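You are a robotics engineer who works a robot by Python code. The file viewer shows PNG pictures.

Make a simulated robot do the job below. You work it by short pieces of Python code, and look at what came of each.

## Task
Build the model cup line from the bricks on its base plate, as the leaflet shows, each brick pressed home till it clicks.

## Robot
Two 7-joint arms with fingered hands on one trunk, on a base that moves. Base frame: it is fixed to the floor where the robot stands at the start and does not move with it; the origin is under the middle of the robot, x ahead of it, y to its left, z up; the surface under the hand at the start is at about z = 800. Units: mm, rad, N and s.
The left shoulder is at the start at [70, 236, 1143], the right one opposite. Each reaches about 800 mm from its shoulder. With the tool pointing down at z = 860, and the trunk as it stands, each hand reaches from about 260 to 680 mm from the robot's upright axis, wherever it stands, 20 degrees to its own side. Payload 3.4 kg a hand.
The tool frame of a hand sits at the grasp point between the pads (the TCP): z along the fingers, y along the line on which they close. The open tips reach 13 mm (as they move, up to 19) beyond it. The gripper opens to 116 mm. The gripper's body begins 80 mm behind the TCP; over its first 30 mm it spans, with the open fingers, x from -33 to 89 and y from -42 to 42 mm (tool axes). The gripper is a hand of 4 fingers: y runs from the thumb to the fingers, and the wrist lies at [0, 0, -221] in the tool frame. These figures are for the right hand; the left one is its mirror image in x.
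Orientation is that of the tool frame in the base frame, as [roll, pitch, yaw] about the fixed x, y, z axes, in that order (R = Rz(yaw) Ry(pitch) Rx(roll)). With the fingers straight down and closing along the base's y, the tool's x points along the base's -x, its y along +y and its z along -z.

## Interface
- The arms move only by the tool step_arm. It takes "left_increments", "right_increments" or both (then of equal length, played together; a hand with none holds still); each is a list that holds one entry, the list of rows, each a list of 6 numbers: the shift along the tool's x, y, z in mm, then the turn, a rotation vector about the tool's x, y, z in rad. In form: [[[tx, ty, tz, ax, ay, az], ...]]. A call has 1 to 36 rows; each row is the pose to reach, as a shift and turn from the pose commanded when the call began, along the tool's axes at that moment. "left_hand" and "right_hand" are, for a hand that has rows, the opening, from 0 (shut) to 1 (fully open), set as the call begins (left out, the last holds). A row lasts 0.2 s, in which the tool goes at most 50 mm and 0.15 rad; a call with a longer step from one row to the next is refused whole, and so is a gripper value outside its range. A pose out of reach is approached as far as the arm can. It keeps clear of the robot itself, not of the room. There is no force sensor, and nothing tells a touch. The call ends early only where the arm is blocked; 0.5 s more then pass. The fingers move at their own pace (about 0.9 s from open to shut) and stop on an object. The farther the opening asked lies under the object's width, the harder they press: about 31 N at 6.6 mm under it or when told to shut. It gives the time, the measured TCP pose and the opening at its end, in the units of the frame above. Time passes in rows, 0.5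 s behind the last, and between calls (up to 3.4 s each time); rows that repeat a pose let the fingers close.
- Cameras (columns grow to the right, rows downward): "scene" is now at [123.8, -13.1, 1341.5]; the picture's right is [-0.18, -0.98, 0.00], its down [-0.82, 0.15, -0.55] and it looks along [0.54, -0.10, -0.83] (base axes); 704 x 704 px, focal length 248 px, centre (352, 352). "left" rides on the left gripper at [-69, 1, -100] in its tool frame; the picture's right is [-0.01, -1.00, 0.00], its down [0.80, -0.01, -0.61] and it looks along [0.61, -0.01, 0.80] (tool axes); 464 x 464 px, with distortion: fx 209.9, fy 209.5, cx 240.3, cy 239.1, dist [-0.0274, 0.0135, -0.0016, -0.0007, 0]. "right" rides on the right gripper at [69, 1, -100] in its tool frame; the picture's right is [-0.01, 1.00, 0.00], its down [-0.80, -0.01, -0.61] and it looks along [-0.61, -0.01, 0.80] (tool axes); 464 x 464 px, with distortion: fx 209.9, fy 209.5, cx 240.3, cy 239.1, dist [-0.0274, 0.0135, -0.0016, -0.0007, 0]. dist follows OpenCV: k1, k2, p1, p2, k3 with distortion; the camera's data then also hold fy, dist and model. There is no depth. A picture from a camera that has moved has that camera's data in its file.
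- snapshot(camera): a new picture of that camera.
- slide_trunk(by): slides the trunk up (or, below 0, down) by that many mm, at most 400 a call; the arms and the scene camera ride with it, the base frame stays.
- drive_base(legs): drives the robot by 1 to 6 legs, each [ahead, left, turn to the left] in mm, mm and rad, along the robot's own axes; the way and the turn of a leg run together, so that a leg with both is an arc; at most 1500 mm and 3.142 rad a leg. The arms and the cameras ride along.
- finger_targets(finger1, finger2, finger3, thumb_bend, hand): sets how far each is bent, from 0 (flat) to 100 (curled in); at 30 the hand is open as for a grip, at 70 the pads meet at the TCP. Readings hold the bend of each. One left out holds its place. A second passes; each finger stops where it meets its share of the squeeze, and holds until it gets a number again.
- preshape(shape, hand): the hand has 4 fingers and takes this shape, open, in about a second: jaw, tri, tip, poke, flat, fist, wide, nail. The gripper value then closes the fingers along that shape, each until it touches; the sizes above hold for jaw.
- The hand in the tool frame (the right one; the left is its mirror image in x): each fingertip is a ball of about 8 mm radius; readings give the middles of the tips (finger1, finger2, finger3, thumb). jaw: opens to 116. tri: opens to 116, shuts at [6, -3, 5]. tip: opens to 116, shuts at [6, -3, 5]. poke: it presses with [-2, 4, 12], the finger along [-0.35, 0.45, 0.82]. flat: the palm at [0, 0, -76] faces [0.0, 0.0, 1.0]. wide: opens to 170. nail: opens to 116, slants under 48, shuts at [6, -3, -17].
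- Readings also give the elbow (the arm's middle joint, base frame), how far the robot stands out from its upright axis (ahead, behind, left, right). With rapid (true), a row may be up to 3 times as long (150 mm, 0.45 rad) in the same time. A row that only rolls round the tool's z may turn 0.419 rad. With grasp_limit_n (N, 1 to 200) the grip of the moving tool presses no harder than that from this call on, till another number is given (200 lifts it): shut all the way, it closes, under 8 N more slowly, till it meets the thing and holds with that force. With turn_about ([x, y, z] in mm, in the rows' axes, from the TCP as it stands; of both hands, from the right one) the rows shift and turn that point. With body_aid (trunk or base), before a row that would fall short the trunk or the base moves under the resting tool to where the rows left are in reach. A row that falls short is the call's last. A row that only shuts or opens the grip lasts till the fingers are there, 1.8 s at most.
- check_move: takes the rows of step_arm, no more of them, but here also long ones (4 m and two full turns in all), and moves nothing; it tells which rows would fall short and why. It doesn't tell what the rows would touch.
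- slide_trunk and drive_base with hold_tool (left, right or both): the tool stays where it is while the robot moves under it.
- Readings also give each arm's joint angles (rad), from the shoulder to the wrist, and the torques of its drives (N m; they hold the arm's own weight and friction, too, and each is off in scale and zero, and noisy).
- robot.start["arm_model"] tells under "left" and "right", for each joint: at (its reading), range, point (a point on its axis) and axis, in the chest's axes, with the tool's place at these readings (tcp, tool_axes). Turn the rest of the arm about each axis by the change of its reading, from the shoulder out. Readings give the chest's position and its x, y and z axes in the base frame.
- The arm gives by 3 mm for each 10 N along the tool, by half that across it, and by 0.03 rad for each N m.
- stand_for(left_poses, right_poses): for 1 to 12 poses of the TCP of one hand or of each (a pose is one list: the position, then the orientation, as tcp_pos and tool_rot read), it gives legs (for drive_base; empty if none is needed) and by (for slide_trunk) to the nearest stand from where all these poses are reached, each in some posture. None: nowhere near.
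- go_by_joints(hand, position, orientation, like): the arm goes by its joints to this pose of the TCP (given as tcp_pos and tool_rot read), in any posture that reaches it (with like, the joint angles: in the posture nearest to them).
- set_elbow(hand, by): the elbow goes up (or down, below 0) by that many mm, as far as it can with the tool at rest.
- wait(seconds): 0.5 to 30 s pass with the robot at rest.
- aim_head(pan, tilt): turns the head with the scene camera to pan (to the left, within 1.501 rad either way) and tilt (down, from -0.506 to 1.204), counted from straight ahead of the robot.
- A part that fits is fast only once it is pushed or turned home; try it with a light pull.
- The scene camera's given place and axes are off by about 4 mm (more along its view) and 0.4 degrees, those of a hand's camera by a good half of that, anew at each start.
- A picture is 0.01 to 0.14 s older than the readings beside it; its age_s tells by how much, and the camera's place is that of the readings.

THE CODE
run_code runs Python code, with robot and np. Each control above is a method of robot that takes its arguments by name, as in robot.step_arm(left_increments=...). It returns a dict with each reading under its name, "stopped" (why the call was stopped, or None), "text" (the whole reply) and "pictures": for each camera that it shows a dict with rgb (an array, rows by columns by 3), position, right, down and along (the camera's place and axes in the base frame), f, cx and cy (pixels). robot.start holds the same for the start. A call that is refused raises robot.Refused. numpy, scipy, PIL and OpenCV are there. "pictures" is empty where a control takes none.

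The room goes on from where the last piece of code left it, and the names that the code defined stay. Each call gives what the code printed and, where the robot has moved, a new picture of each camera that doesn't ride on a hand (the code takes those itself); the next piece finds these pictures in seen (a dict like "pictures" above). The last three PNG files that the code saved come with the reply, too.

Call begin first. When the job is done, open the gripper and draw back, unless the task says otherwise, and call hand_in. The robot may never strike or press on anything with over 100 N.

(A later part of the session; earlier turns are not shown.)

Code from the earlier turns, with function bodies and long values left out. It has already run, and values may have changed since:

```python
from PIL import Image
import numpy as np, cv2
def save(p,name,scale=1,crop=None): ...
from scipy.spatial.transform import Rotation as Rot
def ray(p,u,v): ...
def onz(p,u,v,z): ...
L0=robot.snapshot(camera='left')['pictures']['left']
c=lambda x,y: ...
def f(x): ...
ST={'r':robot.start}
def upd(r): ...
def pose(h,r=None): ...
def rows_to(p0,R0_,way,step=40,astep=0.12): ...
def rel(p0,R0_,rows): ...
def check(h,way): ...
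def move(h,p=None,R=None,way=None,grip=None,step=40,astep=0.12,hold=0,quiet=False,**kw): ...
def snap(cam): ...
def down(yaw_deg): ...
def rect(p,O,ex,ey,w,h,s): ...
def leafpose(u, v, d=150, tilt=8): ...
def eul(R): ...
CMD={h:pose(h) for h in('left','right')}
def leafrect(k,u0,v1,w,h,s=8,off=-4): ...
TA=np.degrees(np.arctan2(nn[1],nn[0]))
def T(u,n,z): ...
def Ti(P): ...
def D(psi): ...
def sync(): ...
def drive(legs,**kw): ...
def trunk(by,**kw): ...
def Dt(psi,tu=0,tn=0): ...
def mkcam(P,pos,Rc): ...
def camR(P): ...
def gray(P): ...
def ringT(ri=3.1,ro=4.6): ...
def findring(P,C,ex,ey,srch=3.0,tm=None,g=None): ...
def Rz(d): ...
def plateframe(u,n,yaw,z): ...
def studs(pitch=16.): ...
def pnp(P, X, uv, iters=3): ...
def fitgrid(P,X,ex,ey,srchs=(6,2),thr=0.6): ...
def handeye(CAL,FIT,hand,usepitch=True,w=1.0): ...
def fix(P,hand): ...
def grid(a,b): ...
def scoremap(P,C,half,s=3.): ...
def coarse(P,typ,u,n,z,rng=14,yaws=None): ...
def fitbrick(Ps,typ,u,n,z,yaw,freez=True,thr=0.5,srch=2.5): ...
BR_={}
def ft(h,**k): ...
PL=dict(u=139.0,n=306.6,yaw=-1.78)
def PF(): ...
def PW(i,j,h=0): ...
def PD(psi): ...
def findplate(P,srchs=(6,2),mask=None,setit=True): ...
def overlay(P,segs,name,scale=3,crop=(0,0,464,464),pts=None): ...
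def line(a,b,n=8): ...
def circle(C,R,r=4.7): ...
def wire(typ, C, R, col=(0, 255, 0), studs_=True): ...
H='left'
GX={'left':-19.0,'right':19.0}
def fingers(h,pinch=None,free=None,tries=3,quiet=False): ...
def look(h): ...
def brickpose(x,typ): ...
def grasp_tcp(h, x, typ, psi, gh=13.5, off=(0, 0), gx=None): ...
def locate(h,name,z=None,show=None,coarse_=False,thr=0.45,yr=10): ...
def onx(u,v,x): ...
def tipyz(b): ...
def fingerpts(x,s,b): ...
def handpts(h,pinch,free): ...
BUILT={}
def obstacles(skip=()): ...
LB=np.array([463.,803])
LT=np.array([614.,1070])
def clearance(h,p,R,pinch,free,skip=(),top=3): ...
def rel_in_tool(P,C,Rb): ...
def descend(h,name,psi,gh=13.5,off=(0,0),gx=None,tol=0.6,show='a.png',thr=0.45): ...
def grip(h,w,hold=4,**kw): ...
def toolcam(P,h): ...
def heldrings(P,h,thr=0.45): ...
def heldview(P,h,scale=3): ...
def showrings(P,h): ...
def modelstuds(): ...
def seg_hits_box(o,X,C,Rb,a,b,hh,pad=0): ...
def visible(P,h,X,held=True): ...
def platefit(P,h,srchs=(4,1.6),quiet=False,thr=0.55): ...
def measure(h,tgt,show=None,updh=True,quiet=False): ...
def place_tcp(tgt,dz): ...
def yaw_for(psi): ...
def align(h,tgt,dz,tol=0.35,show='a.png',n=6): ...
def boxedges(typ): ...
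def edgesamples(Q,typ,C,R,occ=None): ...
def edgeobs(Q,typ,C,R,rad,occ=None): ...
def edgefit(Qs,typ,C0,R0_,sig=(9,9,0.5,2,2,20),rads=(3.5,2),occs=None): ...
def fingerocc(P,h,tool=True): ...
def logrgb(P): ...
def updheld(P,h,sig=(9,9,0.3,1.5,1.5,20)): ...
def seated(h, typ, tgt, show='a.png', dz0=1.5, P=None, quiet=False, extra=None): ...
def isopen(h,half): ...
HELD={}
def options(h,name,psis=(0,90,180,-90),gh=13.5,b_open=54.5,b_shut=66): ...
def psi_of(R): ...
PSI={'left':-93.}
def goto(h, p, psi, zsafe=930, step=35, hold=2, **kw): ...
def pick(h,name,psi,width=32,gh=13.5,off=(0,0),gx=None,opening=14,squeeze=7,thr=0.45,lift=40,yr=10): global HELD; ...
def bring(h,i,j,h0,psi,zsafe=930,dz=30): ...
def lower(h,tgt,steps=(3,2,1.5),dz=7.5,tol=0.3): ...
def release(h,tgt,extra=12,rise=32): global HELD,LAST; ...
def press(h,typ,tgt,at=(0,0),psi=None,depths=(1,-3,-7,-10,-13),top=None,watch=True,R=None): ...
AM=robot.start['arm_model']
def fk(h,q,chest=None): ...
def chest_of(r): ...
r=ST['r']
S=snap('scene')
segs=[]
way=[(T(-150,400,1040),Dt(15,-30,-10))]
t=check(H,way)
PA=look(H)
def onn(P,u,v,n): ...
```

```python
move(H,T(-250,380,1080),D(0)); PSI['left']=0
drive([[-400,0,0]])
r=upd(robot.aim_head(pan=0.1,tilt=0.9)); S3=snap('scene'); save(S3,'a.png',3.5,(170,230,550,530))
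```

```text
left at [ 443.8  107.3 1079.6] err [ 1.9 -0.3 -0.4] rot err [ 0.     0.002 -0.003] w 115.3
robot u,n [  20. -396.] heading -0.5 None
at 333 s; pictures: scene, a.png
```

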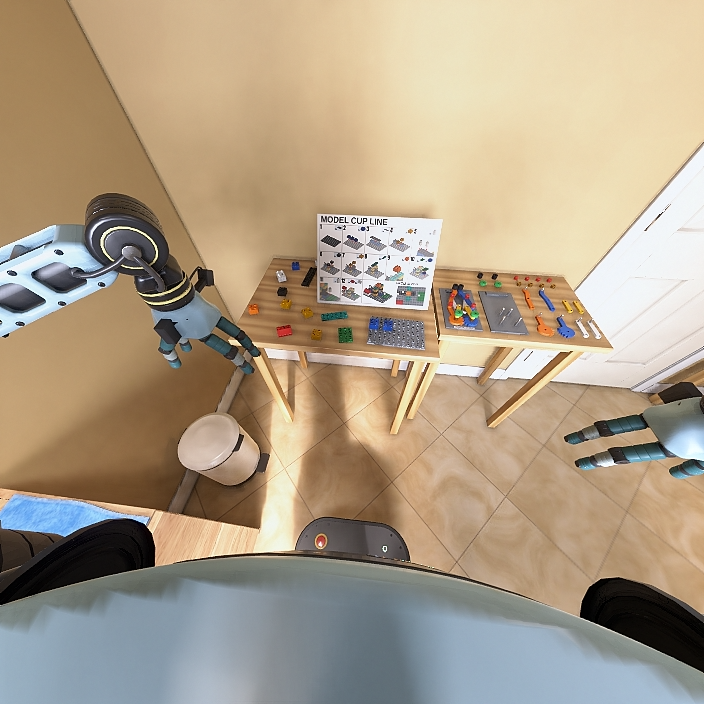

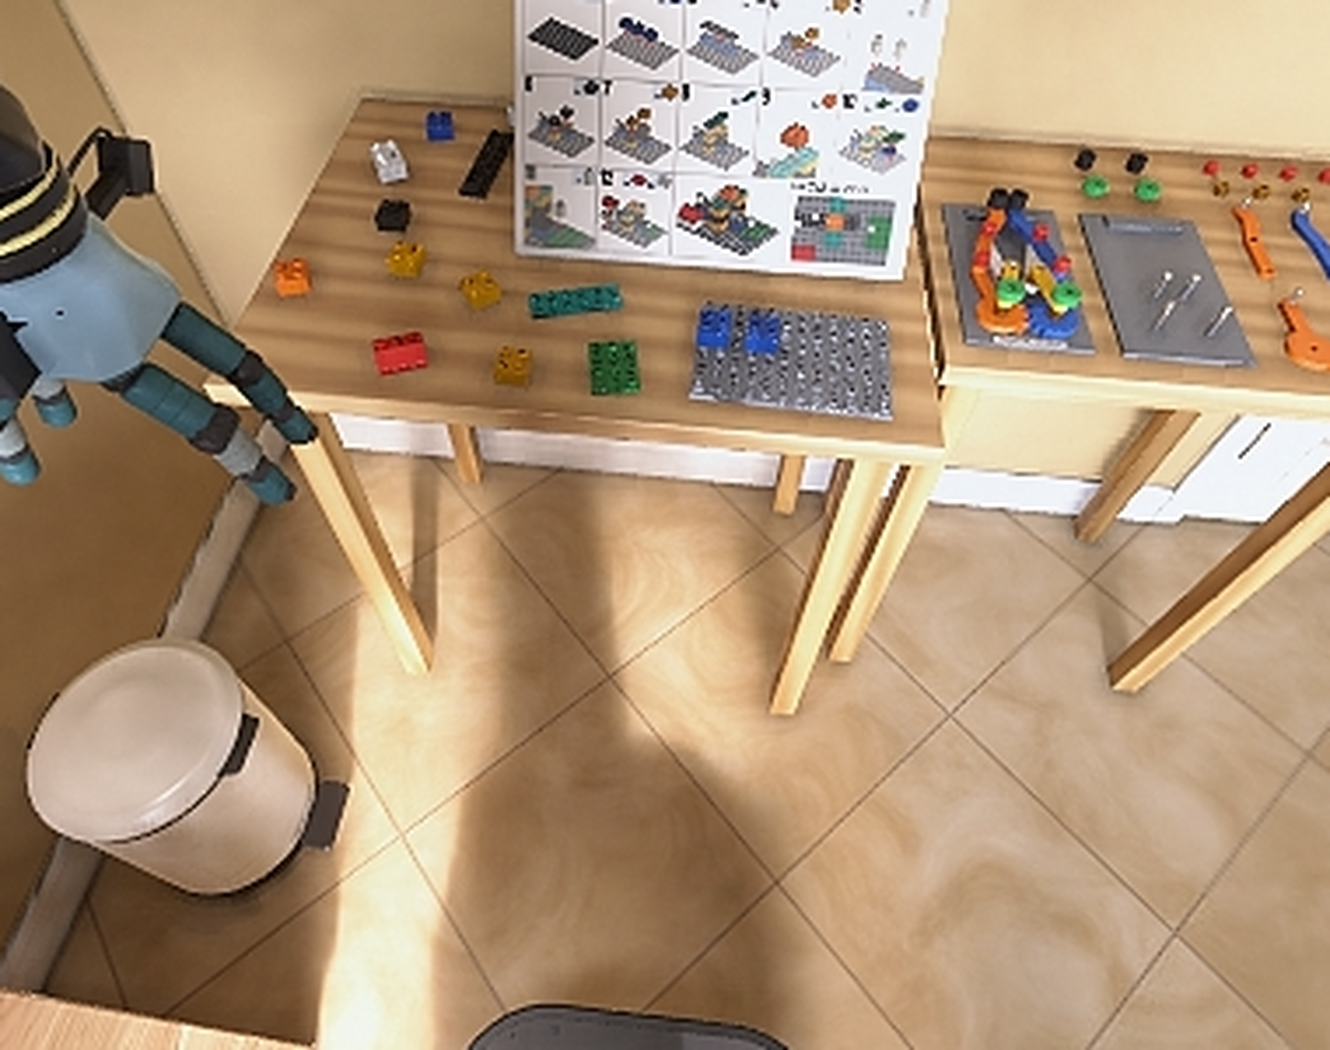

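```python
c3=lambda x,y:(170+x/3.5,230+y/3.5)
for n,(x,y) in dict(legL_l=(412,672),legL_r=(432,670),legR_l=(771,713),legR_r=(793,714),legBL=(472,483),legBR=(784,513),leg2=(840,660),pedal=(347,788),pedal2=(331,848),skirt1=(520,463),skirt2=(740,485),skirt3=(1000,508)).items(): print(n,Ti(onz(S3,*c3(x,y),0)).round())
for z in (750,800,900): print('counter',z,Ti(onz(S3,258,528,z)).round(),Ti(onz(S3,0,488,z)).round())
print('base',[Ti(onz(S3,x,y,250))[:2].round() for x,y in [(296,550),(325,517),(385,523),(410,560)]])
print('bin lid',Ti(onz(S3,*c3(245,720),350)).round(),Ti(onz(S3,*c3(245,720),450)).round())
```

```text
legL_l [-427.  292.    0.]
legL_r [-394.  299.    0.]
legR_l [191. 276.   0.]
legR_r [228. 277.   0.]
legBL [-406.  692.    0.]
legBR [219. 677.   0.]
leg2 [312. 381.   0.]
pedal [-482.   93.    0.]
pedal2 [-481.    5.    0.]
skirt1 [-319.  750.    0.]
skirt2 [132. 736.  -0.]
skirt3 [644. 727.   0.]
counter 750 [-201. -252.  750.] [-864. -231.  750.]
counter 800 [-186. -254.  800.] [-801. -234.  800.]
counter 900 [-154. -256.  900.] [-673. -239.  900.]
base [array([-194., -294.]), array([-102., -182.]), array([ 138., -180.]), array([ 231., -284.])]
bin lid [-514.   75.  350.] [-466.   43.  450.]
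at 333 s; pictures: none, as the robot has not moved
```

```python
def robot_un():
    r=ST['r']; c=Ti(r['chest position']); ax=np.array(r['chest axes'][0]); return c[0],c[1],np.degrees(np.arctan2(ax[1],ax[0]))-TA
def drive_to(u,n,hd=0):
    u0,n0,h0=robot_un(); d=Rz(-h0)@np.array([u-u0,n-n0,0]); r=drive([[float(d[1]),float(-d[0]),float(np.radians(hd-h0)) if abs(hd-h0)>0.6 else 0.]])
    print('   chest',np.round(robot_un(),1)); assert not r['stopped'], r['stopped']
    return r
def park(h,z=1120):
    u0,n0,_=robot_un(); s=-1 if h=='left' else 1
    goto(h,T(u0+s*300,n0+300,z),PSI[h],zsafe=z,quiet=True)
PSI['right']=0.
upd(robot.aim_head(pan=0.0,tilt=1.0))
drive_to(22,5)
park('left');park('right')
drive_to(-100,45)
drive_to(-100,170)
```

```text
robot u,n [19.  1.] heading -0.3 None
   chest [21.2  2.9 -0.4]
robot u,n [-95.  46.] heading -0.1 None
   chest [-98.3  45.7  -0.4]
robot u,n [-96. 169.] heading -0.2 None
   chest [-99.6 171.6  -0.5]
at 345 s; pictures: scene
```

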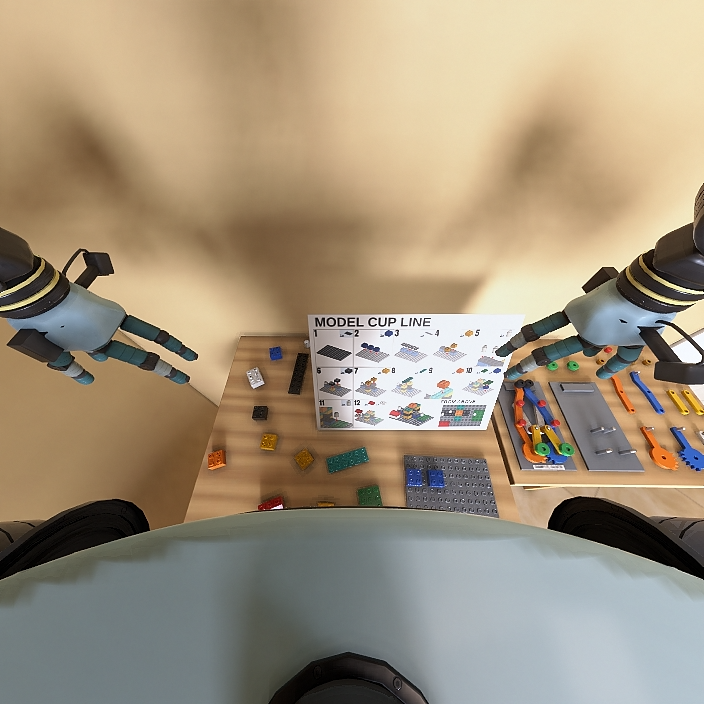

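```python
goto(H,T(-130,520,1130),90,zsafe=1120,grip=46/116)
upd(robot.aim_head(pan=0.0,tilt=0.7))
S=snap('scene'); p,R=pose(H)
im=rect(S,p+R@np.array([-130,0,-280]),R[:,0],R[:,2],260,310,3)
for x in range(-120,130,20): cv2.line(im,((x+130)*3,0),((x+130)*3,929),(255,0,0) if x==0 else (0,255,0),1)
for z in range(-260,30,20): cv2.line(im,(0,(z+280)*3),(779,(z+280)*3),(255,0,0) if z%100==0 else (0,255,0),1)
print(R.T@(S['position']-p))
goto(H,T(-130,520,1130),0,zsafe=1120)
S=snap('scene'); p,R=pose(H)
im2=rect(S,p+R@np.array([0,130,-280]),-R[:,1],R[:,2],260,310,3)
for x in range(-120,130,20): cv2.line(im2,((x+130)*3,0),((x+130)*3,929),(255,0,0) if x==0 else (0,255,0),1)
for z in range(-260,30,20): cv2.line(im2,(0,(z+280)*3),(779,(z+280)*3),(255,0,0) if z%100==0 else (0,255,0),1)
print(R.T@(S['position']-p))
Image.fromarray(np.hstack([im,im2])).save('a.png')
```

```text
left at [ 531.7  -51.4 1129.8] err [-1.7  1.1 -0.2] rot err [ 0.001 -0.001  0.001] w 45.5
[  31.335  212.137 -325.326]
left at [ 532.3  -52.6 1130.1] err [-1.1 -0.1  0.1] rot err [ 0.004 -0.005  0.001] w 45.5
[ 210.52   -30.496 -325.409]
at 353 s; pictures: scene, a.png
```

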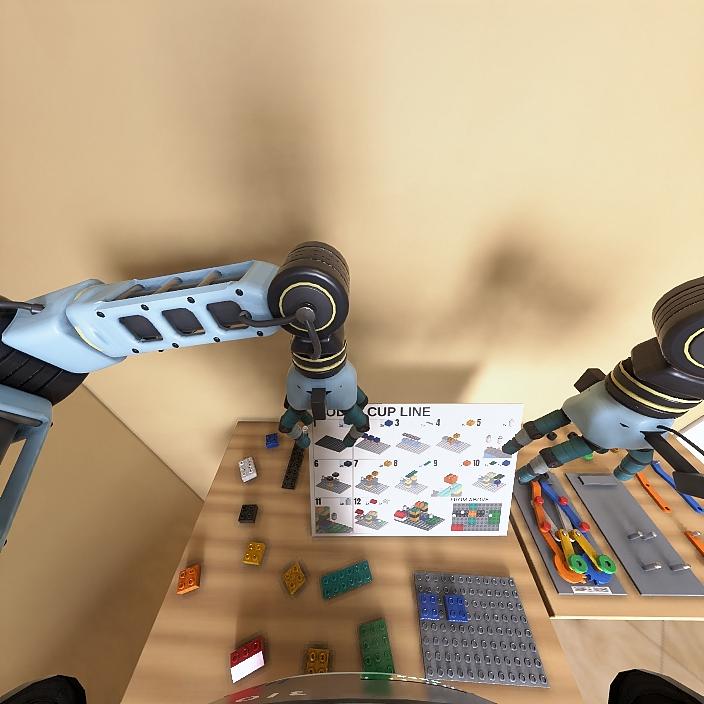

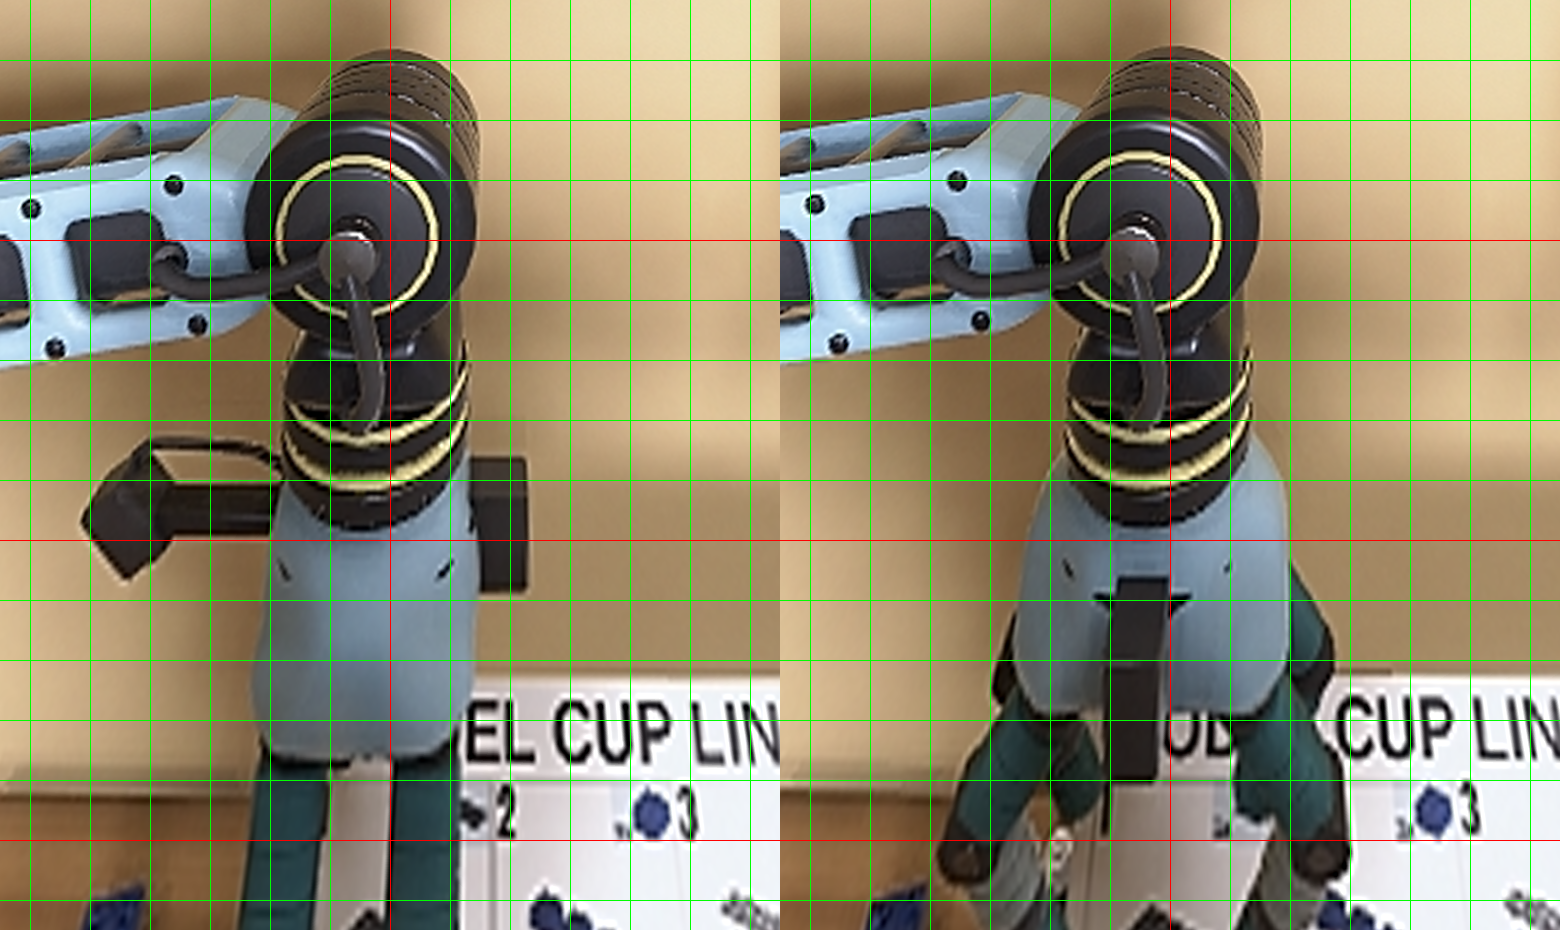

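```python
def handpts(h,pinch,free):
    g=GX[h]; sg=np.sign(g); pts=[]
    for s in(1,-1): pts+=fingerpts(g,s,pinch)+fingerpts(-g,s,free)
    for x in np.linspace(-23,23,4):
        for y in np.linspace(-32,32,5):
            for z in (-86,-105,-118): pts.append((x,y,z,10))
    for x in (45,60): pts.append((sg*x,0,-108,12))
    for y in (-14,0,14):
        for x,z in ((85,-108),(78,-100),(78,-120)): pts.append((sg*x,y,z,15))
    for z in (-92,-105,-118): pts.append((-sg*41,0,z,10))
    for z in (-140,-160,-180,-200): pts.append((0,0,z,33))
    pts.append((0,0,-221,44))
    return np.array(pts)
PROPS=[(-92,644),(155,644)]
def envdist(W,rad):
    q=Ti(W); e=(LT-LB)/np.linalg.norm(LT-LB); s=np.clip((q[:,1:]-LB)@e,0,np.linalg.norm(LT-LB))
    d2=np.linalg.norm(q[:,1:]-LB-s[:,None]*e,axis=1); du=np.maximum(np.maximum(-183-q[:,0],q[:,0]-243),0)
    out=[(round(float((np.hypot(d2,du)-rad).min()),1),'leaflet'),(round(float((WALL-q[:,1]-rad).min()),1),'wall')]
    for u,n in PROPS:
        A=np.array([u,n,803.]);B=np.array([u,PROPTOP[0],PROPTOP[1]]); t=np.clip((q-A)@(B-A)/((B-A)@(B-A)),0,1)
        out.append((round(float((np.linalg.norm(q-A-t[:,None]*(B-A),axis=1)-rad-8).min()),1),'prop'))
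    return out
WALL=765; PROPTOP=(590,1020)
def clearance(h,p,R,pinch,free,skip=(),top=3):
    hp=handpts(h,pinch,free); W=p+hp[:,:3]@R.T; out=[]
    for nme,C,Rb,a,b,hh in obstacles(skip):
        q=(W-C)@Rb-[0,0,hh/2]; dd=np.abs(q)-[a,b,hh/2]
        d=np.linalg.norm(np.maximum(dd,0),axis=1)+np.minimum(dd.max(1),0)-hp[:,3]; out.append((round(float(d.min()),1),nme))
    return sorted(out+envdist(W,hp[:,3]))[:top]
def armpts(h,q,chest=None,fixto=None):
    pts,axs,tcp,Rt=fk(h,q,chest); d=0 if fixto is None else fixto-tcp
    W=[];rad=[]
    for t in np.linspace(0.1,0.9,12): W.append(pts[5]+(pts[3]-pts[5])*t); rad.append(40)
    for s in(-1,0,1): W.append(pts[5]+s*14*axs[5]); rad.append(34)
    for s in(-1,1): W.append(pts[5]+s*38*axs[5]); rad.append(10)
    W.append(pts[3]); rad.append(62)
    for t in np.linspace(0.1,0.9,6): W.append(pts[3]+(pts[1]-pts[3])*t); rad.append(58)
    return np.array(W)+d,np.array(rad,float)
def armclear(h,q=None,chest=None,fixto=None):
    if q is None: q=ST['r'][h+'_joint angles']; fixto=pose(h)[0]
    W,rad=armpts(h,q,chest,fixto); return sorted(envdist(W,rad))[:2]+[('leftwall',round(float((Ti(W)[:,0]-rad+860).min())))]
upd(robot.aim_head(pan=0.0,tilt=1.0))
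options(H,'b3'); print(armclear('left'))
```

```text
0 13 [(-1.8, 'wall'), (6.9, 'white')] [(-1.8, 'wall')]
90 103 [(9.5, 'wall'), (10.0, 'kplate')] [(15.3, 'kplate')]
180 193 [(12.2, 'wall'), (24.8, 'kplate')] [(12.2, 'wall')]
-90 -77 [(6.1, 'white'), (18.0, 'wall')] [(12.2, 'white')]
[(198.9, 'wall'), (245.2, 'leaflet'), ('leftwall', 371)]
at 354 s; pictures: scene
```

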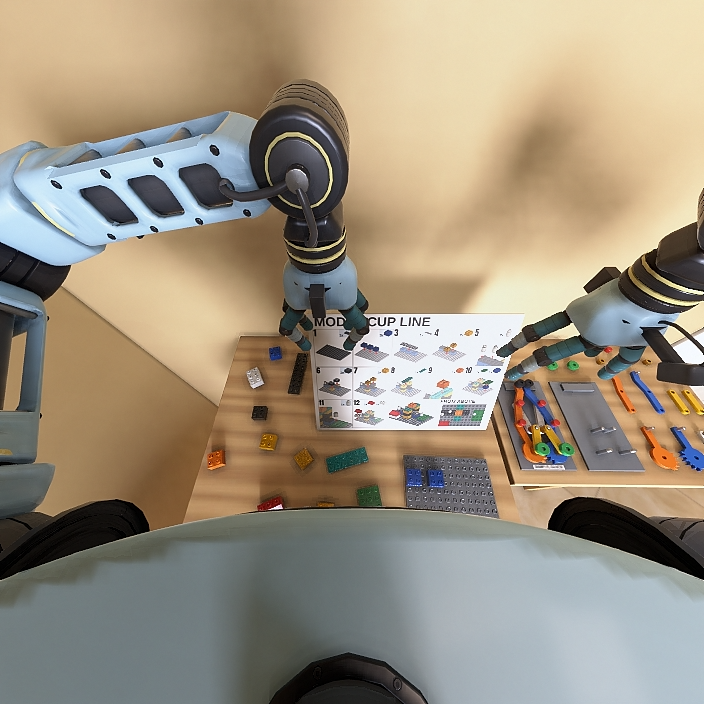

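```python
goto(H,T(-400,670,960),90,zsafe=1130); print(armclear(H),ST['r']['left_joint angles'])
move(H,T(-430,670,960),Dt(90,0,22),hold=2); print(armclear(H))
PWALL=look(H); save(PWALL,'a.png',2.5,(0,0,464,350)); print(Ti(PWALL['position']))
move(H,T(-400,670,960),D(90),hold=1)
save(S3,'b.png',10,(270,335,400,385))
```

```text
left at [763.6 153.2 961.1] err [-1.9  1.8  1.1] rot err [ 0.004 -0.001 -0.001] w 45.8
[(55.3, 'wall'), (205.0, 'leaflet'), ('leftwall', 243)] [1.517, 1.038, -1.653, 1.66, -1.613, 1.447, 0.634]
left at [773.7 181.2 959.6] err [-1.9  1.6 -0.4] rot err [-0.003 -0.006 -0.001] w 45.8
[(55.6, 'wall'), (151.4, 'leaflet'), ('leftwall', 264)]
[-458.559  666.199 1083.261]
left at [762.5 152.4 960.7] err [-3.   1.   0.7] rot err [-0.001 -0.008 -0.   ] w 45.8
at 361 s; pictures: scene, a.png, b.png
```

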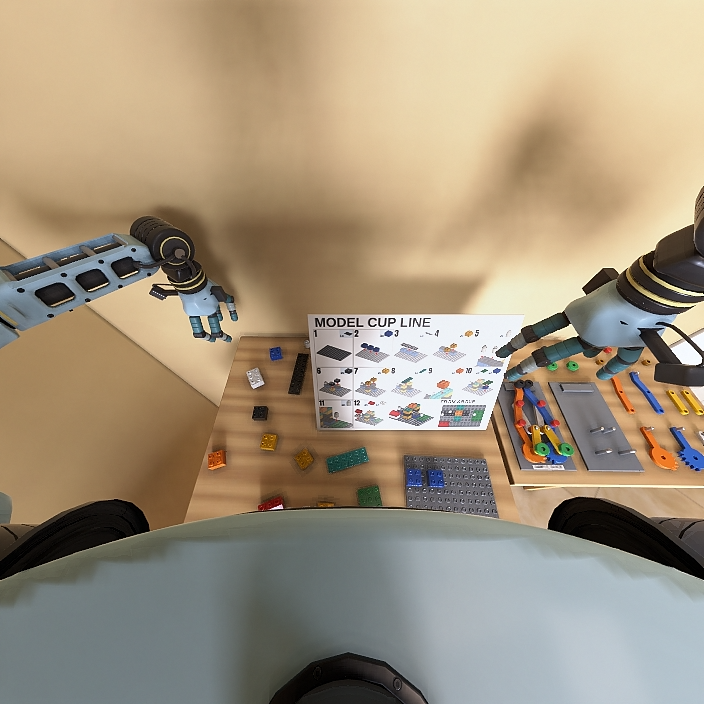

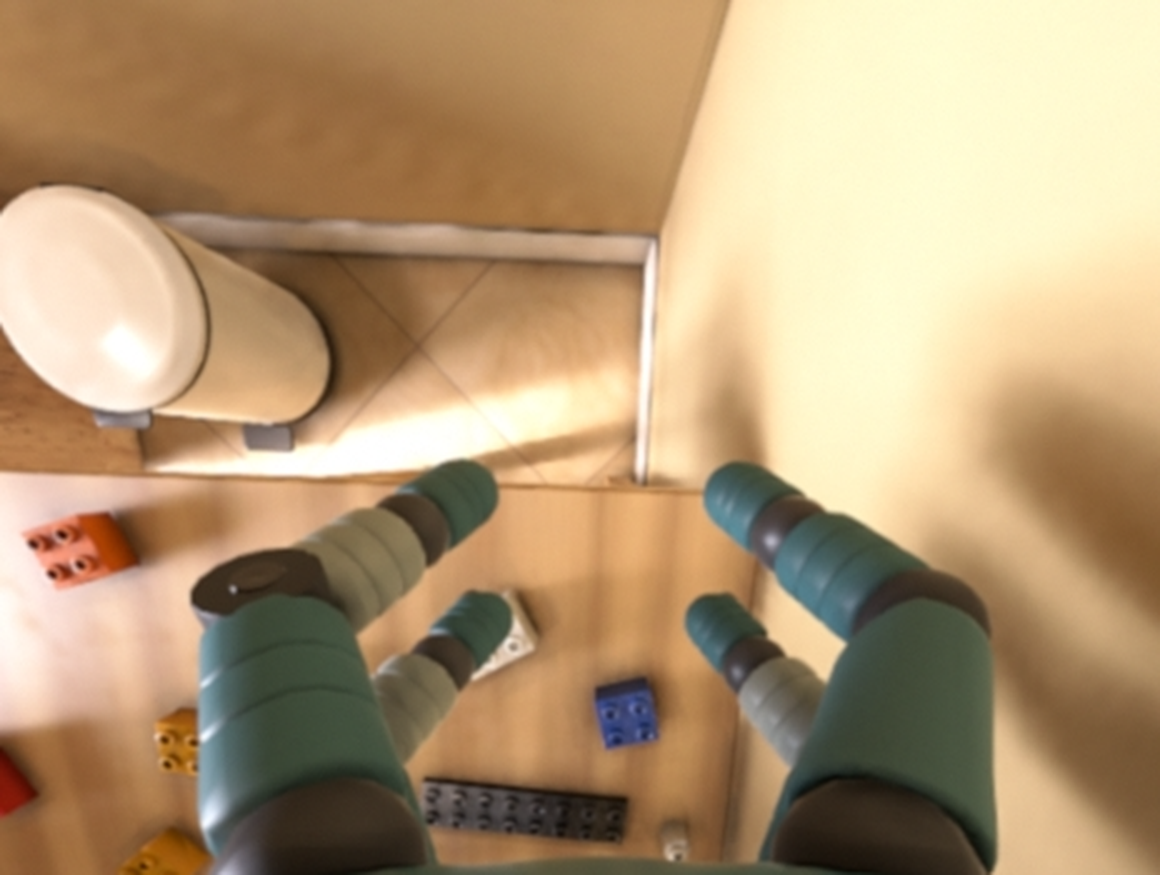

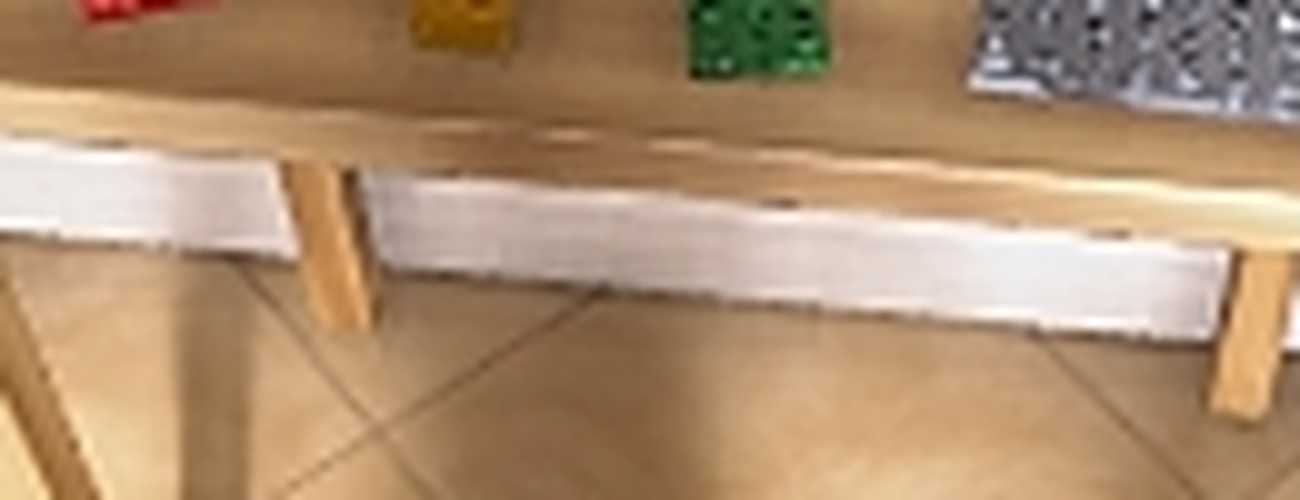

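```python
f=lambda x,y,z:Ti(onz(PWALL,x/2.5,y/2.5,z)).round()
print('skirt foot',f(643,266,0),f(635,470,0),'left foot',f(400,256,0))
for z in(100,130,160): print('skirt top',z,f(659,236,z),f(647,470,z),f(400,223,z))
print('table back edge',f(752,590,801),f(724,840,801))
o,d=ray(PWALL,731/2.5,2/2.5); o,d=Ti(o),Ti(d)
for uu in(-860,-875,-890): print('corner',(o+d*(uu-o[0])/d[0]).round())
```

```text
skirt foot [-788.  753.    0.] [-423.  746.    0.] left foot [-801.  310.    0.]
skirt top 100 [-802.  770.  100.] [-426.  761.  100.] [-817.  348.  100.]
skirt top 130 [-791.  767.  130.] [-427.  758.  130.] [-806.  357.  130.]
skirt top 160 [-781.  764.  160.] [-428.  755.  160.] [-795.  367.  160.]
table back edge [-384.  754.  801.] [-216.  751.  801.]
corner [-860.  791.  473.]
corner [-875.  796.  450.]
corner [-890.  800.  427.]
at 361 s; pictures: none, as the robot has not moved
```

```python
def envdist(W,rad):
    q=Ti(W); e=(LT-LB)/np.linalg.norm(LT-LB); s=np.clip((q[:,1:]-LB)@e,0,np.linalg.norm(LT-LB))
    d2=np.linalg.norm(q[:,1:]-LB-s[:,None]*e,axis=1); du=np.maximum(np.maximum(-183-q[:,0],q[:,0]-243),0)
    out=[(round(float((np.hypot(d2,du)-rad).min()),1),'leaflet'),(round(float((759-0.021*(q[:,0]+427)-q[:,1]-rad).min()),1),'wall')]
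    for u,n in PROPS:
        A=np.array([u,n,803.]);B=np.array([u,PROPTOP[0],PROPTOP[1]]); t=np.clip((q-A)@(B-A)/((B-A)@(B-A)),0,1)
        out.append((round(float((np.linalg.norm(q-A-t[:,None]*(B-A),axis=1)-rad-8).min()),1),'prop'))
    return out
def armclear(h,q=None,chest=None,fixto=None):
    if q is None: q=ST['r'][h+'_joint angles']; fixto=pose(h)[0]
    W,rad=armpts(h,q,chest,fixto); return sorted(envdist(W,rad))[:2]+[('leftwall',round(float((Ti(W)[:,0]-rad+805).min())))]
def options(h,name,psis=(0,90,180,-90),gh=13.5,b_open=54.5,b_shut=66,gx=None,off=(0,0)):
    typ,x=BR_[name]
    for psi in psis:
        p,R=grasp_tcp(h,x,typ,psi,gh,off,gx); bs=(59,b_shut) if gx is None or gx==GX[h] else (b_shut,59)
        print(psi,round(psi+x[3]),clearance(h,p,R,b_open,b_open,(name,),3),clearance(h,p,R,*bs,(name,),1))
options(H,'b3'); options(H,'b3',gx=19.)
```

```text
0 13 [(-10.2, 'wall'), (6.9, 'white'), (13.4, 'kplate')] [(-10.2, 'wall')]
90 103 [(0.6, 'wall'), (10.0, 'kplate'), (42.3, 'white')] [(8.9, 'wall')]
180 193 [(4.1, 'wall'), (24.8, 'kplate'), (33.2, 'white')] [(4.1, 'wall')]
-90 -77 [(6.1, 'white'), (9.9, 'wall'), (45.2, 'kplate')] [(12.2, 'white')]
0 13 [(-47.0, 'wall'), (24.8, 'kplate'), (33.2, 'white')] [(-47.0, 'wall')]
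90 103 [(6.1, 'white'), (9.9, 'wall'), (45.2, 'kplate')] [(12.2, 'white')]
180 193 [(6.9, 'white'), (13.4, 'kplate'), (39.1, 'c1')] [(17.1, 'white')]
-90 -77 [(0.6, 'wall'), (10.0, 'kplate'), (42.3, 'white')] [(8.9, 'wall')]
at 361 s; pictures: none, as the robot has not moved
```

```python
PSI['left']=90
move(H,T(-340,620,960),D(90),quiet=True)
goto(H,T(-330,620,950),190,quiet=True); print(ST['r']['left_joint angles'],armclear(H))
pick(H,'b3',180,gx=19.,opening=11); print(armclear(H))
```

```text
[1.461, 1.014, -1.632, 1.911, -1.679, 1.443, 2.658] [(96.2, 'wall'), (137.8, 'leaflet'), ('leftwall', 192)]
left at [728.4  66.4 861.8] err [-2.5 -0.6  0.3] rot err [ 0.001 -0.002 -0.002] w 43.4
b3 [-313.127  686.438  824.7     12.921] rings 4 rms 0.18
b3 [-314.241  686.718  824.7     13.034] rings 4 rms 0.17
  off [-1.383 -0.008 -0.   ] 0.14
b3 [-312.318  685.554  824.7     13.096] rings 4 rms 0.09
  off [-0.33  -0.091 -0.7  ] 0.2
grip 34 -> 34.2 [[-19.3, 25.1, 4.8], [19.7, 25.2, 5.5], [19.3, -24.5, 4.0], [-18.8, -23.7, 4.3]] z 818.8
grip 25 -> 23.7 [[-19.6, 21.2, 5.3], [18.9, 22.2, 5.4], [19.6, -22.2, 4.4], [-18.8, -19.9, 5.3]] z 819.2
b3 [-311.569  685.66   824.7     12.766] rings 4 rms 0.12
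  held [19.11  0.65 18.45] x [-0.1  0.6 -0.2 -1.   0.4 -0.6] rms 0.26 51
in hand [19.113  0.645 18.446]
  held [19.53  0.72 18.32] x [-0.   0.2 -0.  -0.9 -0.2  0.6] rms 0.21 49
lifted [19.529  0.724 18.316]
[(46.4, 'wall'), (89.7, 'leaflet'), ('leftwall', 240)]
at 377 s; pictures: scene, a.png, b.png
```

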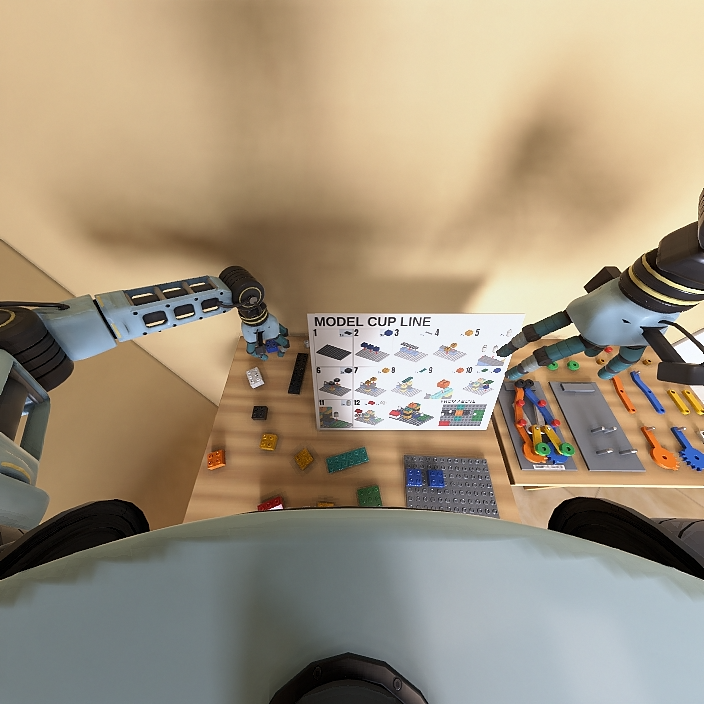

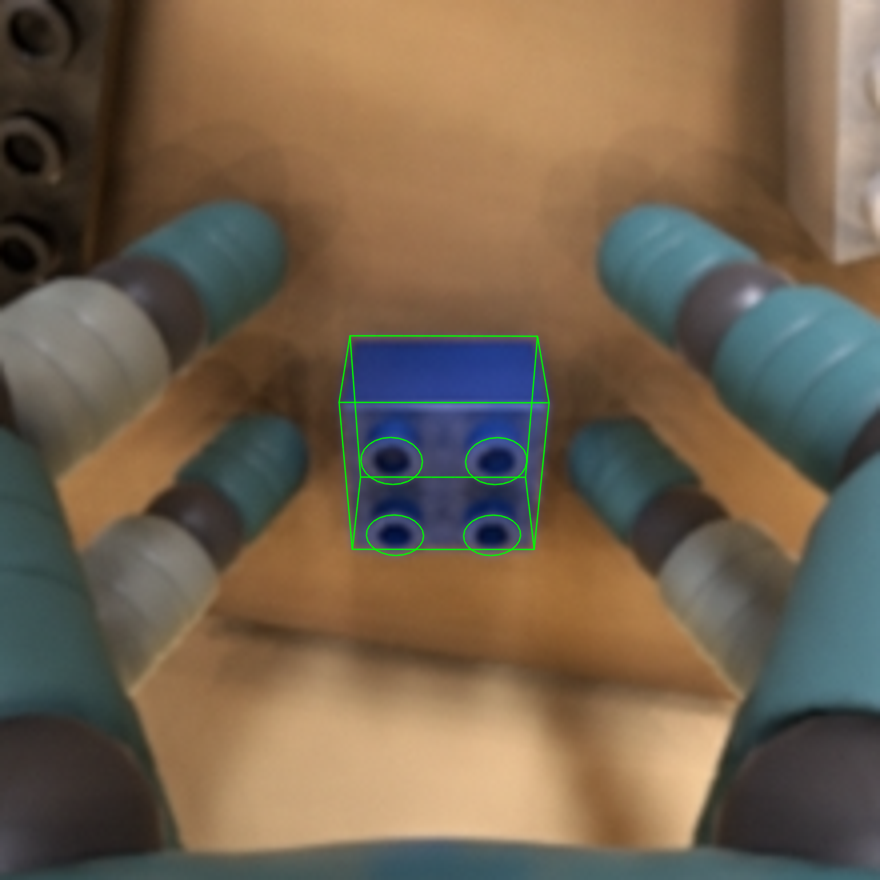

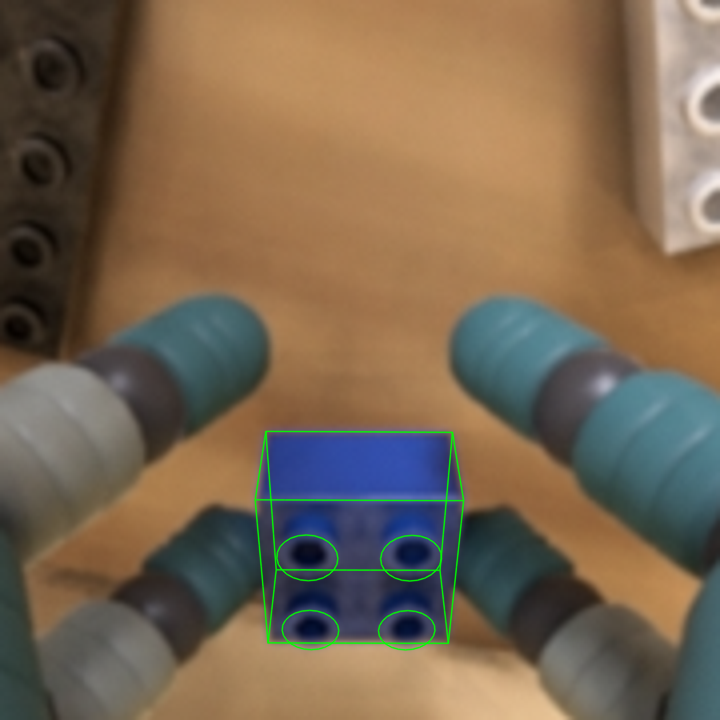

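```python
def to_work():
    drive_to(-100,45); drive_to(22,5)
def to_table(n=170):
    drive_to(-100,45); drive_to(-100,n)
move(H,T(-340,600,950),quiet=True)
goto(H,T(-380,500,960),60,quiet=True)
to_work()
tgt=bring(H,7,5,0,-90,zsafe=950)
```

```text
robot u,n [-103.   42.] heading -0.5 None
   chest [-100.1   46.1   -0.5]
robot u,n [21.  5.] heading -0.5 None
   chest [21.2  4.7 -0.4]
(7, 5, 0, 90) clearance [(24.8, 'b2'), (72.4, 'b1'), (81.0, 'leaflet')]
left at [ 271.6 -263.   856.4] err [-0.4  0.8  0.7] rot err [0.001 0.002 0.005] w 23.9
  plate [120.5 333.1 807.6] -3.52 studs 37 / 44 rms 0.18
  brick-target [-0.52 -2.25 30.61] rot [ 0.4 -0.7  1.4] lag z 0.7
at 400 s; pictures: scene, a.png
```

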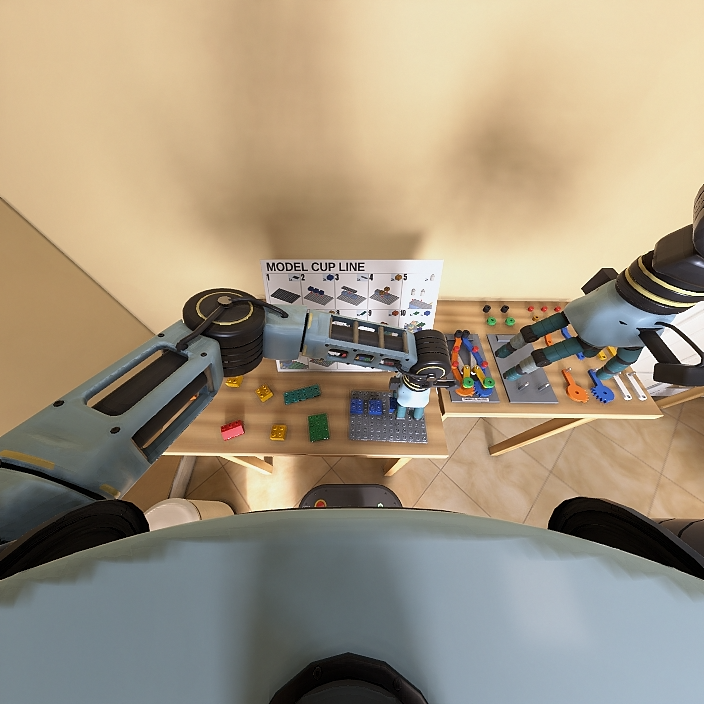

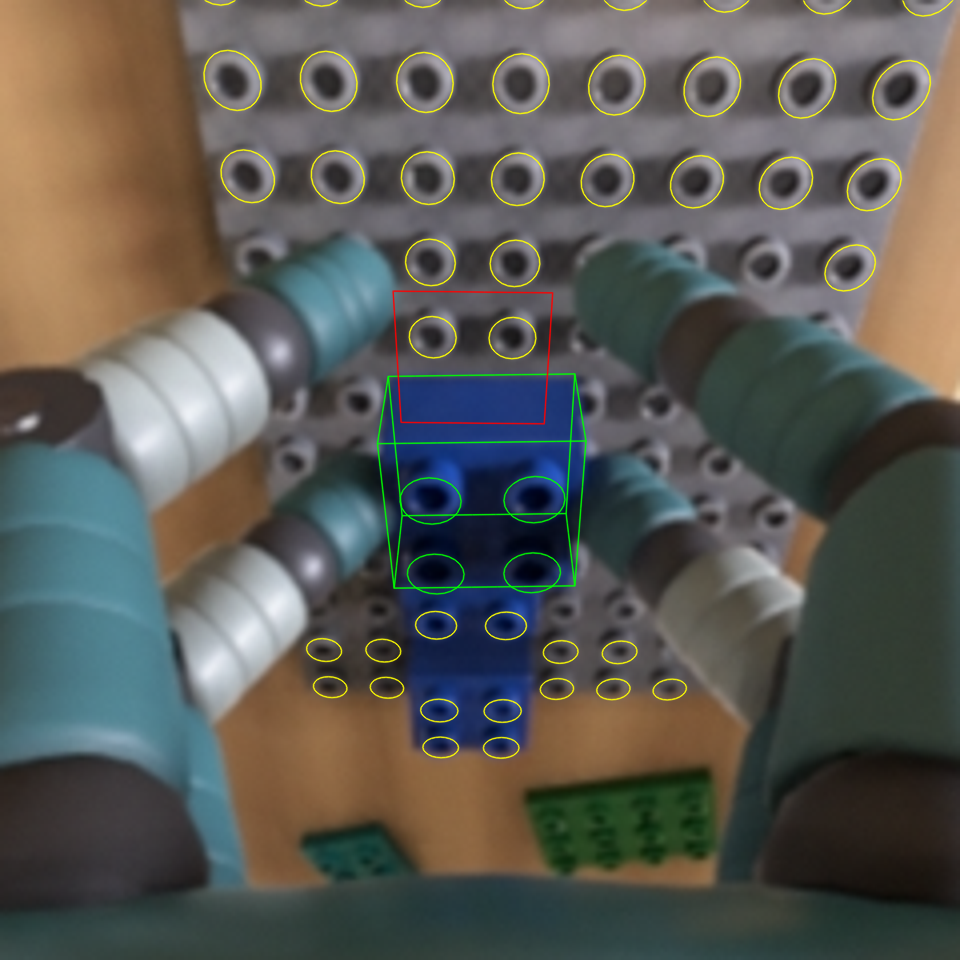

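```python
e,rv=lower(H,tgt)
assert np.abs(e[:2]).max()<1.0 and e[2]<4.0
e,x,P=release(H,tgt)
```

```text
held [19.47  0.7  18.26] x [ 0.1 -0.   0.  -0.2 -0.2 -0.1] rms 0.52 40
  brick-target [-0.54 -2.23 30.58] rot [ 0.4 -0.6  1.2] lag z 0.7
  held [19.96  0.69 18.32] x [ 0.1  0.5 -0.   1.6 -0.3 -1.6] rms 0.21 41
  plate [121.2 334.  807.2] -3.55 studs 46 / 49 rms 0.2
  brick-target [-0.37  0.61  8.52] rot [ 0.2  1.2 -0.4] lag z -0.1
  brick-target [0.74 0.51 7.89] rot [-0.1  0.9 -0. ] lag z -0.8
  brick-target [-0.44 -0.37  8.25] rot [-0.   1.1 -0.5] lag z -0.5
  brick-target [-0.4   0.03  7.9 ] rot [-0.1  0.9  0.2] lag z -0.9
  brick-target [0.64 0.01 8.09] rot [-0.1  0.5  0. ] lag z 0.9
  brick-target [-0.7  -0.07  8.17] rot [-0.1  1.   0.1] lag z 0.4
  brick-target [ 0.25 -0.22  7.88] rot [0.3 0.9 0.1] lag z -0.4
  brick-target [ 0.39 -0.52  4.7 ] rot [-0.1  0.8  0.8] lag z -0.8
  brick-target [ 0.48 -0.63  3.84] rot [0.  0.8 1.2] lag z 0.2
  brick-target [ 0.28 -0.64  3.6 ] rot [-0.2  0.3  0.9] lag z 1.4
grip 44 -> 42.5 [[-19.3, 30.3, 4.4], [18.6, 29.3, 5.0], [18.6, -29.3, 5.0], [-19.1, -29.5, 4.8]] z 827.1
  sits [0.78 1.32 4.67] rot [ 1.4 -4.1 -4.6] rms 0.64 49 ring heights [2.1, 2.7, 2.2, 2.6] studs 59
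at 413 s; pictures: scene, a.png, b.png
```

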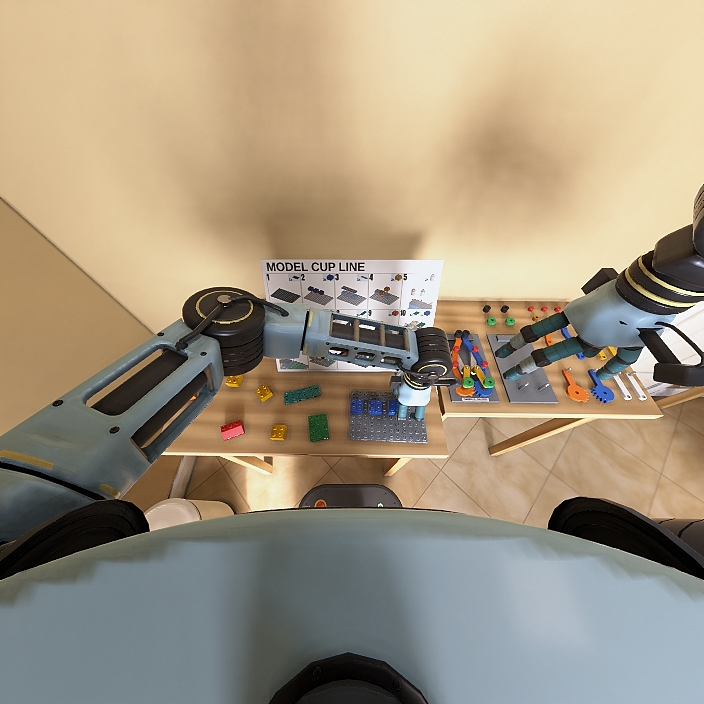

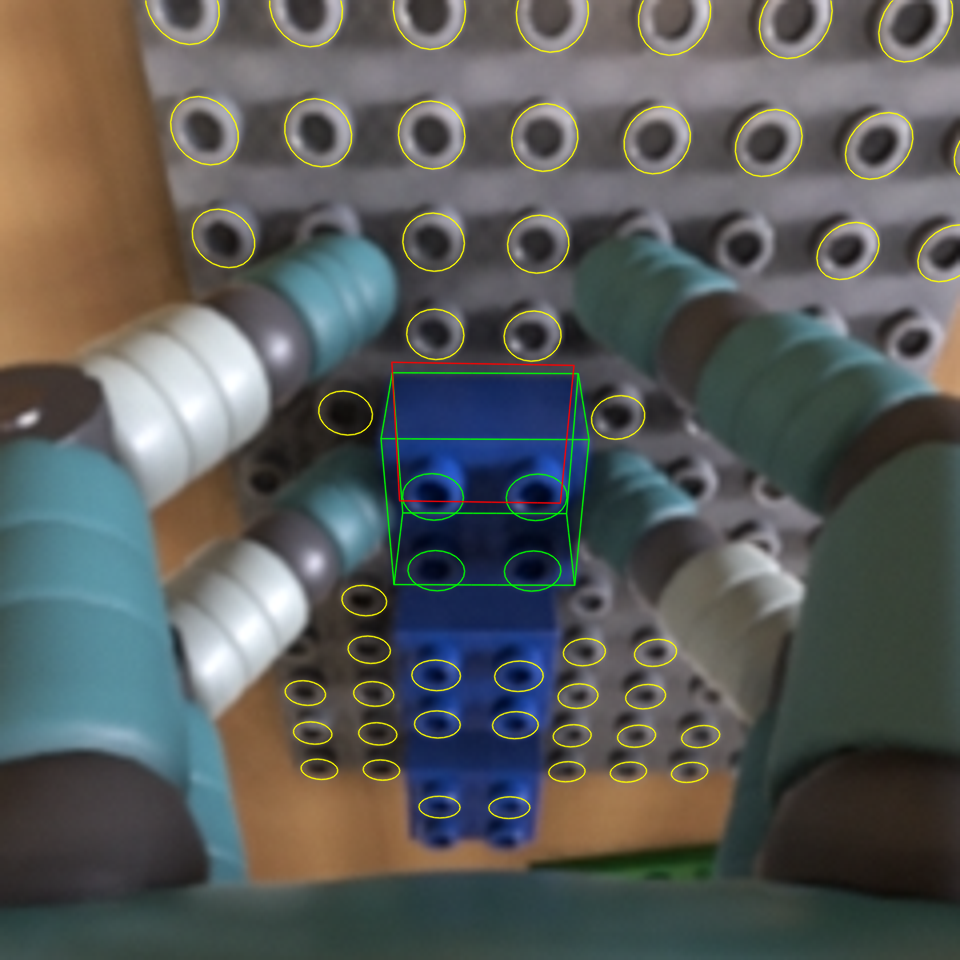

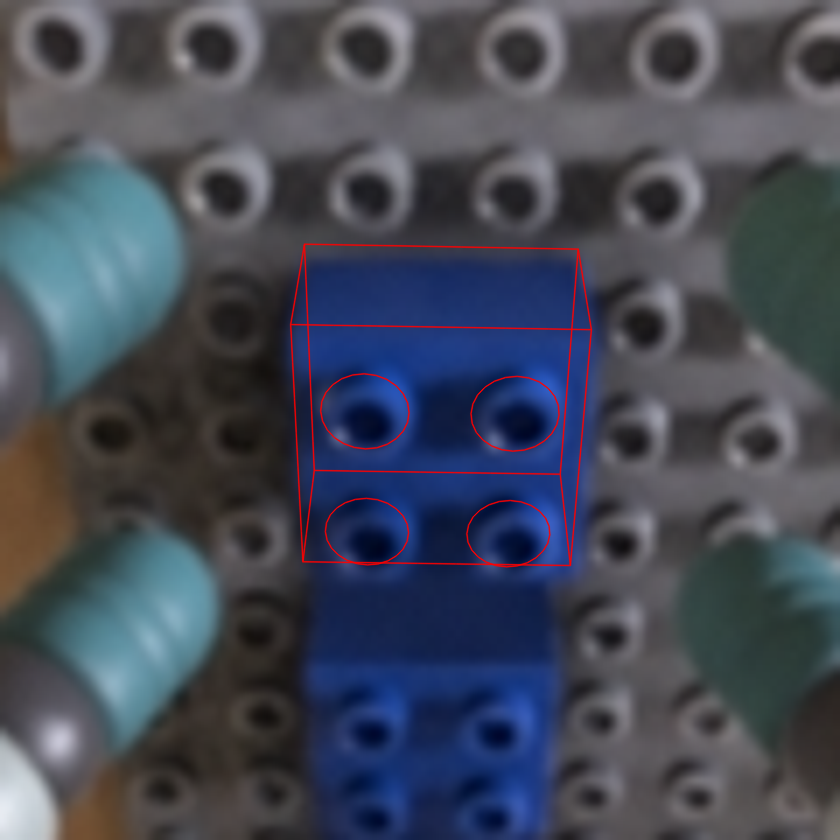

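```python
def align(h,tgt,dz,tol=0.35,show='a.png',n=6):
    for it in range(n):
        e,rv,P=measure(h,tgt,show,quiet=it>0)
        if (np.abs(e[:2]).max()<tol and abs(rv[2])<0.6 and abs(e[2]-dz)<1.2) or it==n-1: break
        c0,Rp=PF(); p,R=CMD[h]; R2=Rz(-rv[2]*0.8)@R; g=0.9 if np.abs(e[:2]).max()>1.2 else 0.6
        d=-Rp@np.array([e[0]*g,e[1]*g,(e[2]-dz)*(0.8 if abs(e[2]-dz)>0.8 else 0)])
        move(h,p+R@HELD['c']+d-R2@HELD['c'],R2,step=10,hold=4,quiet=True)
    return e,rv
def over(h,i,j,hh,psi,dz=32,**kw):
    R=PD(psi); p=PW(i,j,hh+dz)-R@np.array([GX[h],0,0]); goto(h,p,psi+PL['yaw'],zsafe=p[2]+10,quiet=True,**kw)
over(H,7,5,19.2,90,dz=40)
e,x,P=seated(H,'22',tgt,'b.png',3)
e,x,P=press(H,'22',tgt,psi=90)
BUILT['b3']=('22',7,5,0,0)
```

```text
sits [ 0.79 -0.24  4.11] rot [ 1.  -1.2  1.3] rms 0.32 48 ring heights [6.8, 7.6, 5.7, 6.2] studs 53
 press 1 z-z0 4.0 [8.97, -2.73, 3.64, 1.78] [ 0.5 -0.4]
 press -3 z-z0 3.5 [7.32, -0.55, 1.13, 0.55] [ 0.6 -0.3]
 press -7 z-z0 1.8 [5.19, -0.46, -0.11, -0.26] [ 0.5 -0. ]
 press -10 z-z0 1.8 [3.37, 0.01, -1.75, -0.4] [ 0.3 -1. ]
 press -13 z-z0 0.1 [2.52, 0.56, -2.15, -1.37] [ 0.1 -2. ]
grip 50 -> 49.4 [[-17.9, 33.5, 4.6], [18.6, 33.0, 5.0], [19.2, -33.5, 5.0], [-18.8, -33.4, 3.1]] z 859.8
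  sits [ 0.97 -0.49  3.6 ] rot [1.4 0.5 0.7] rms 0.38 48 ring heights [8.3, 6.1, 7.2] studs 54
at 430 s; pictures: scene, b.png, a.png
```

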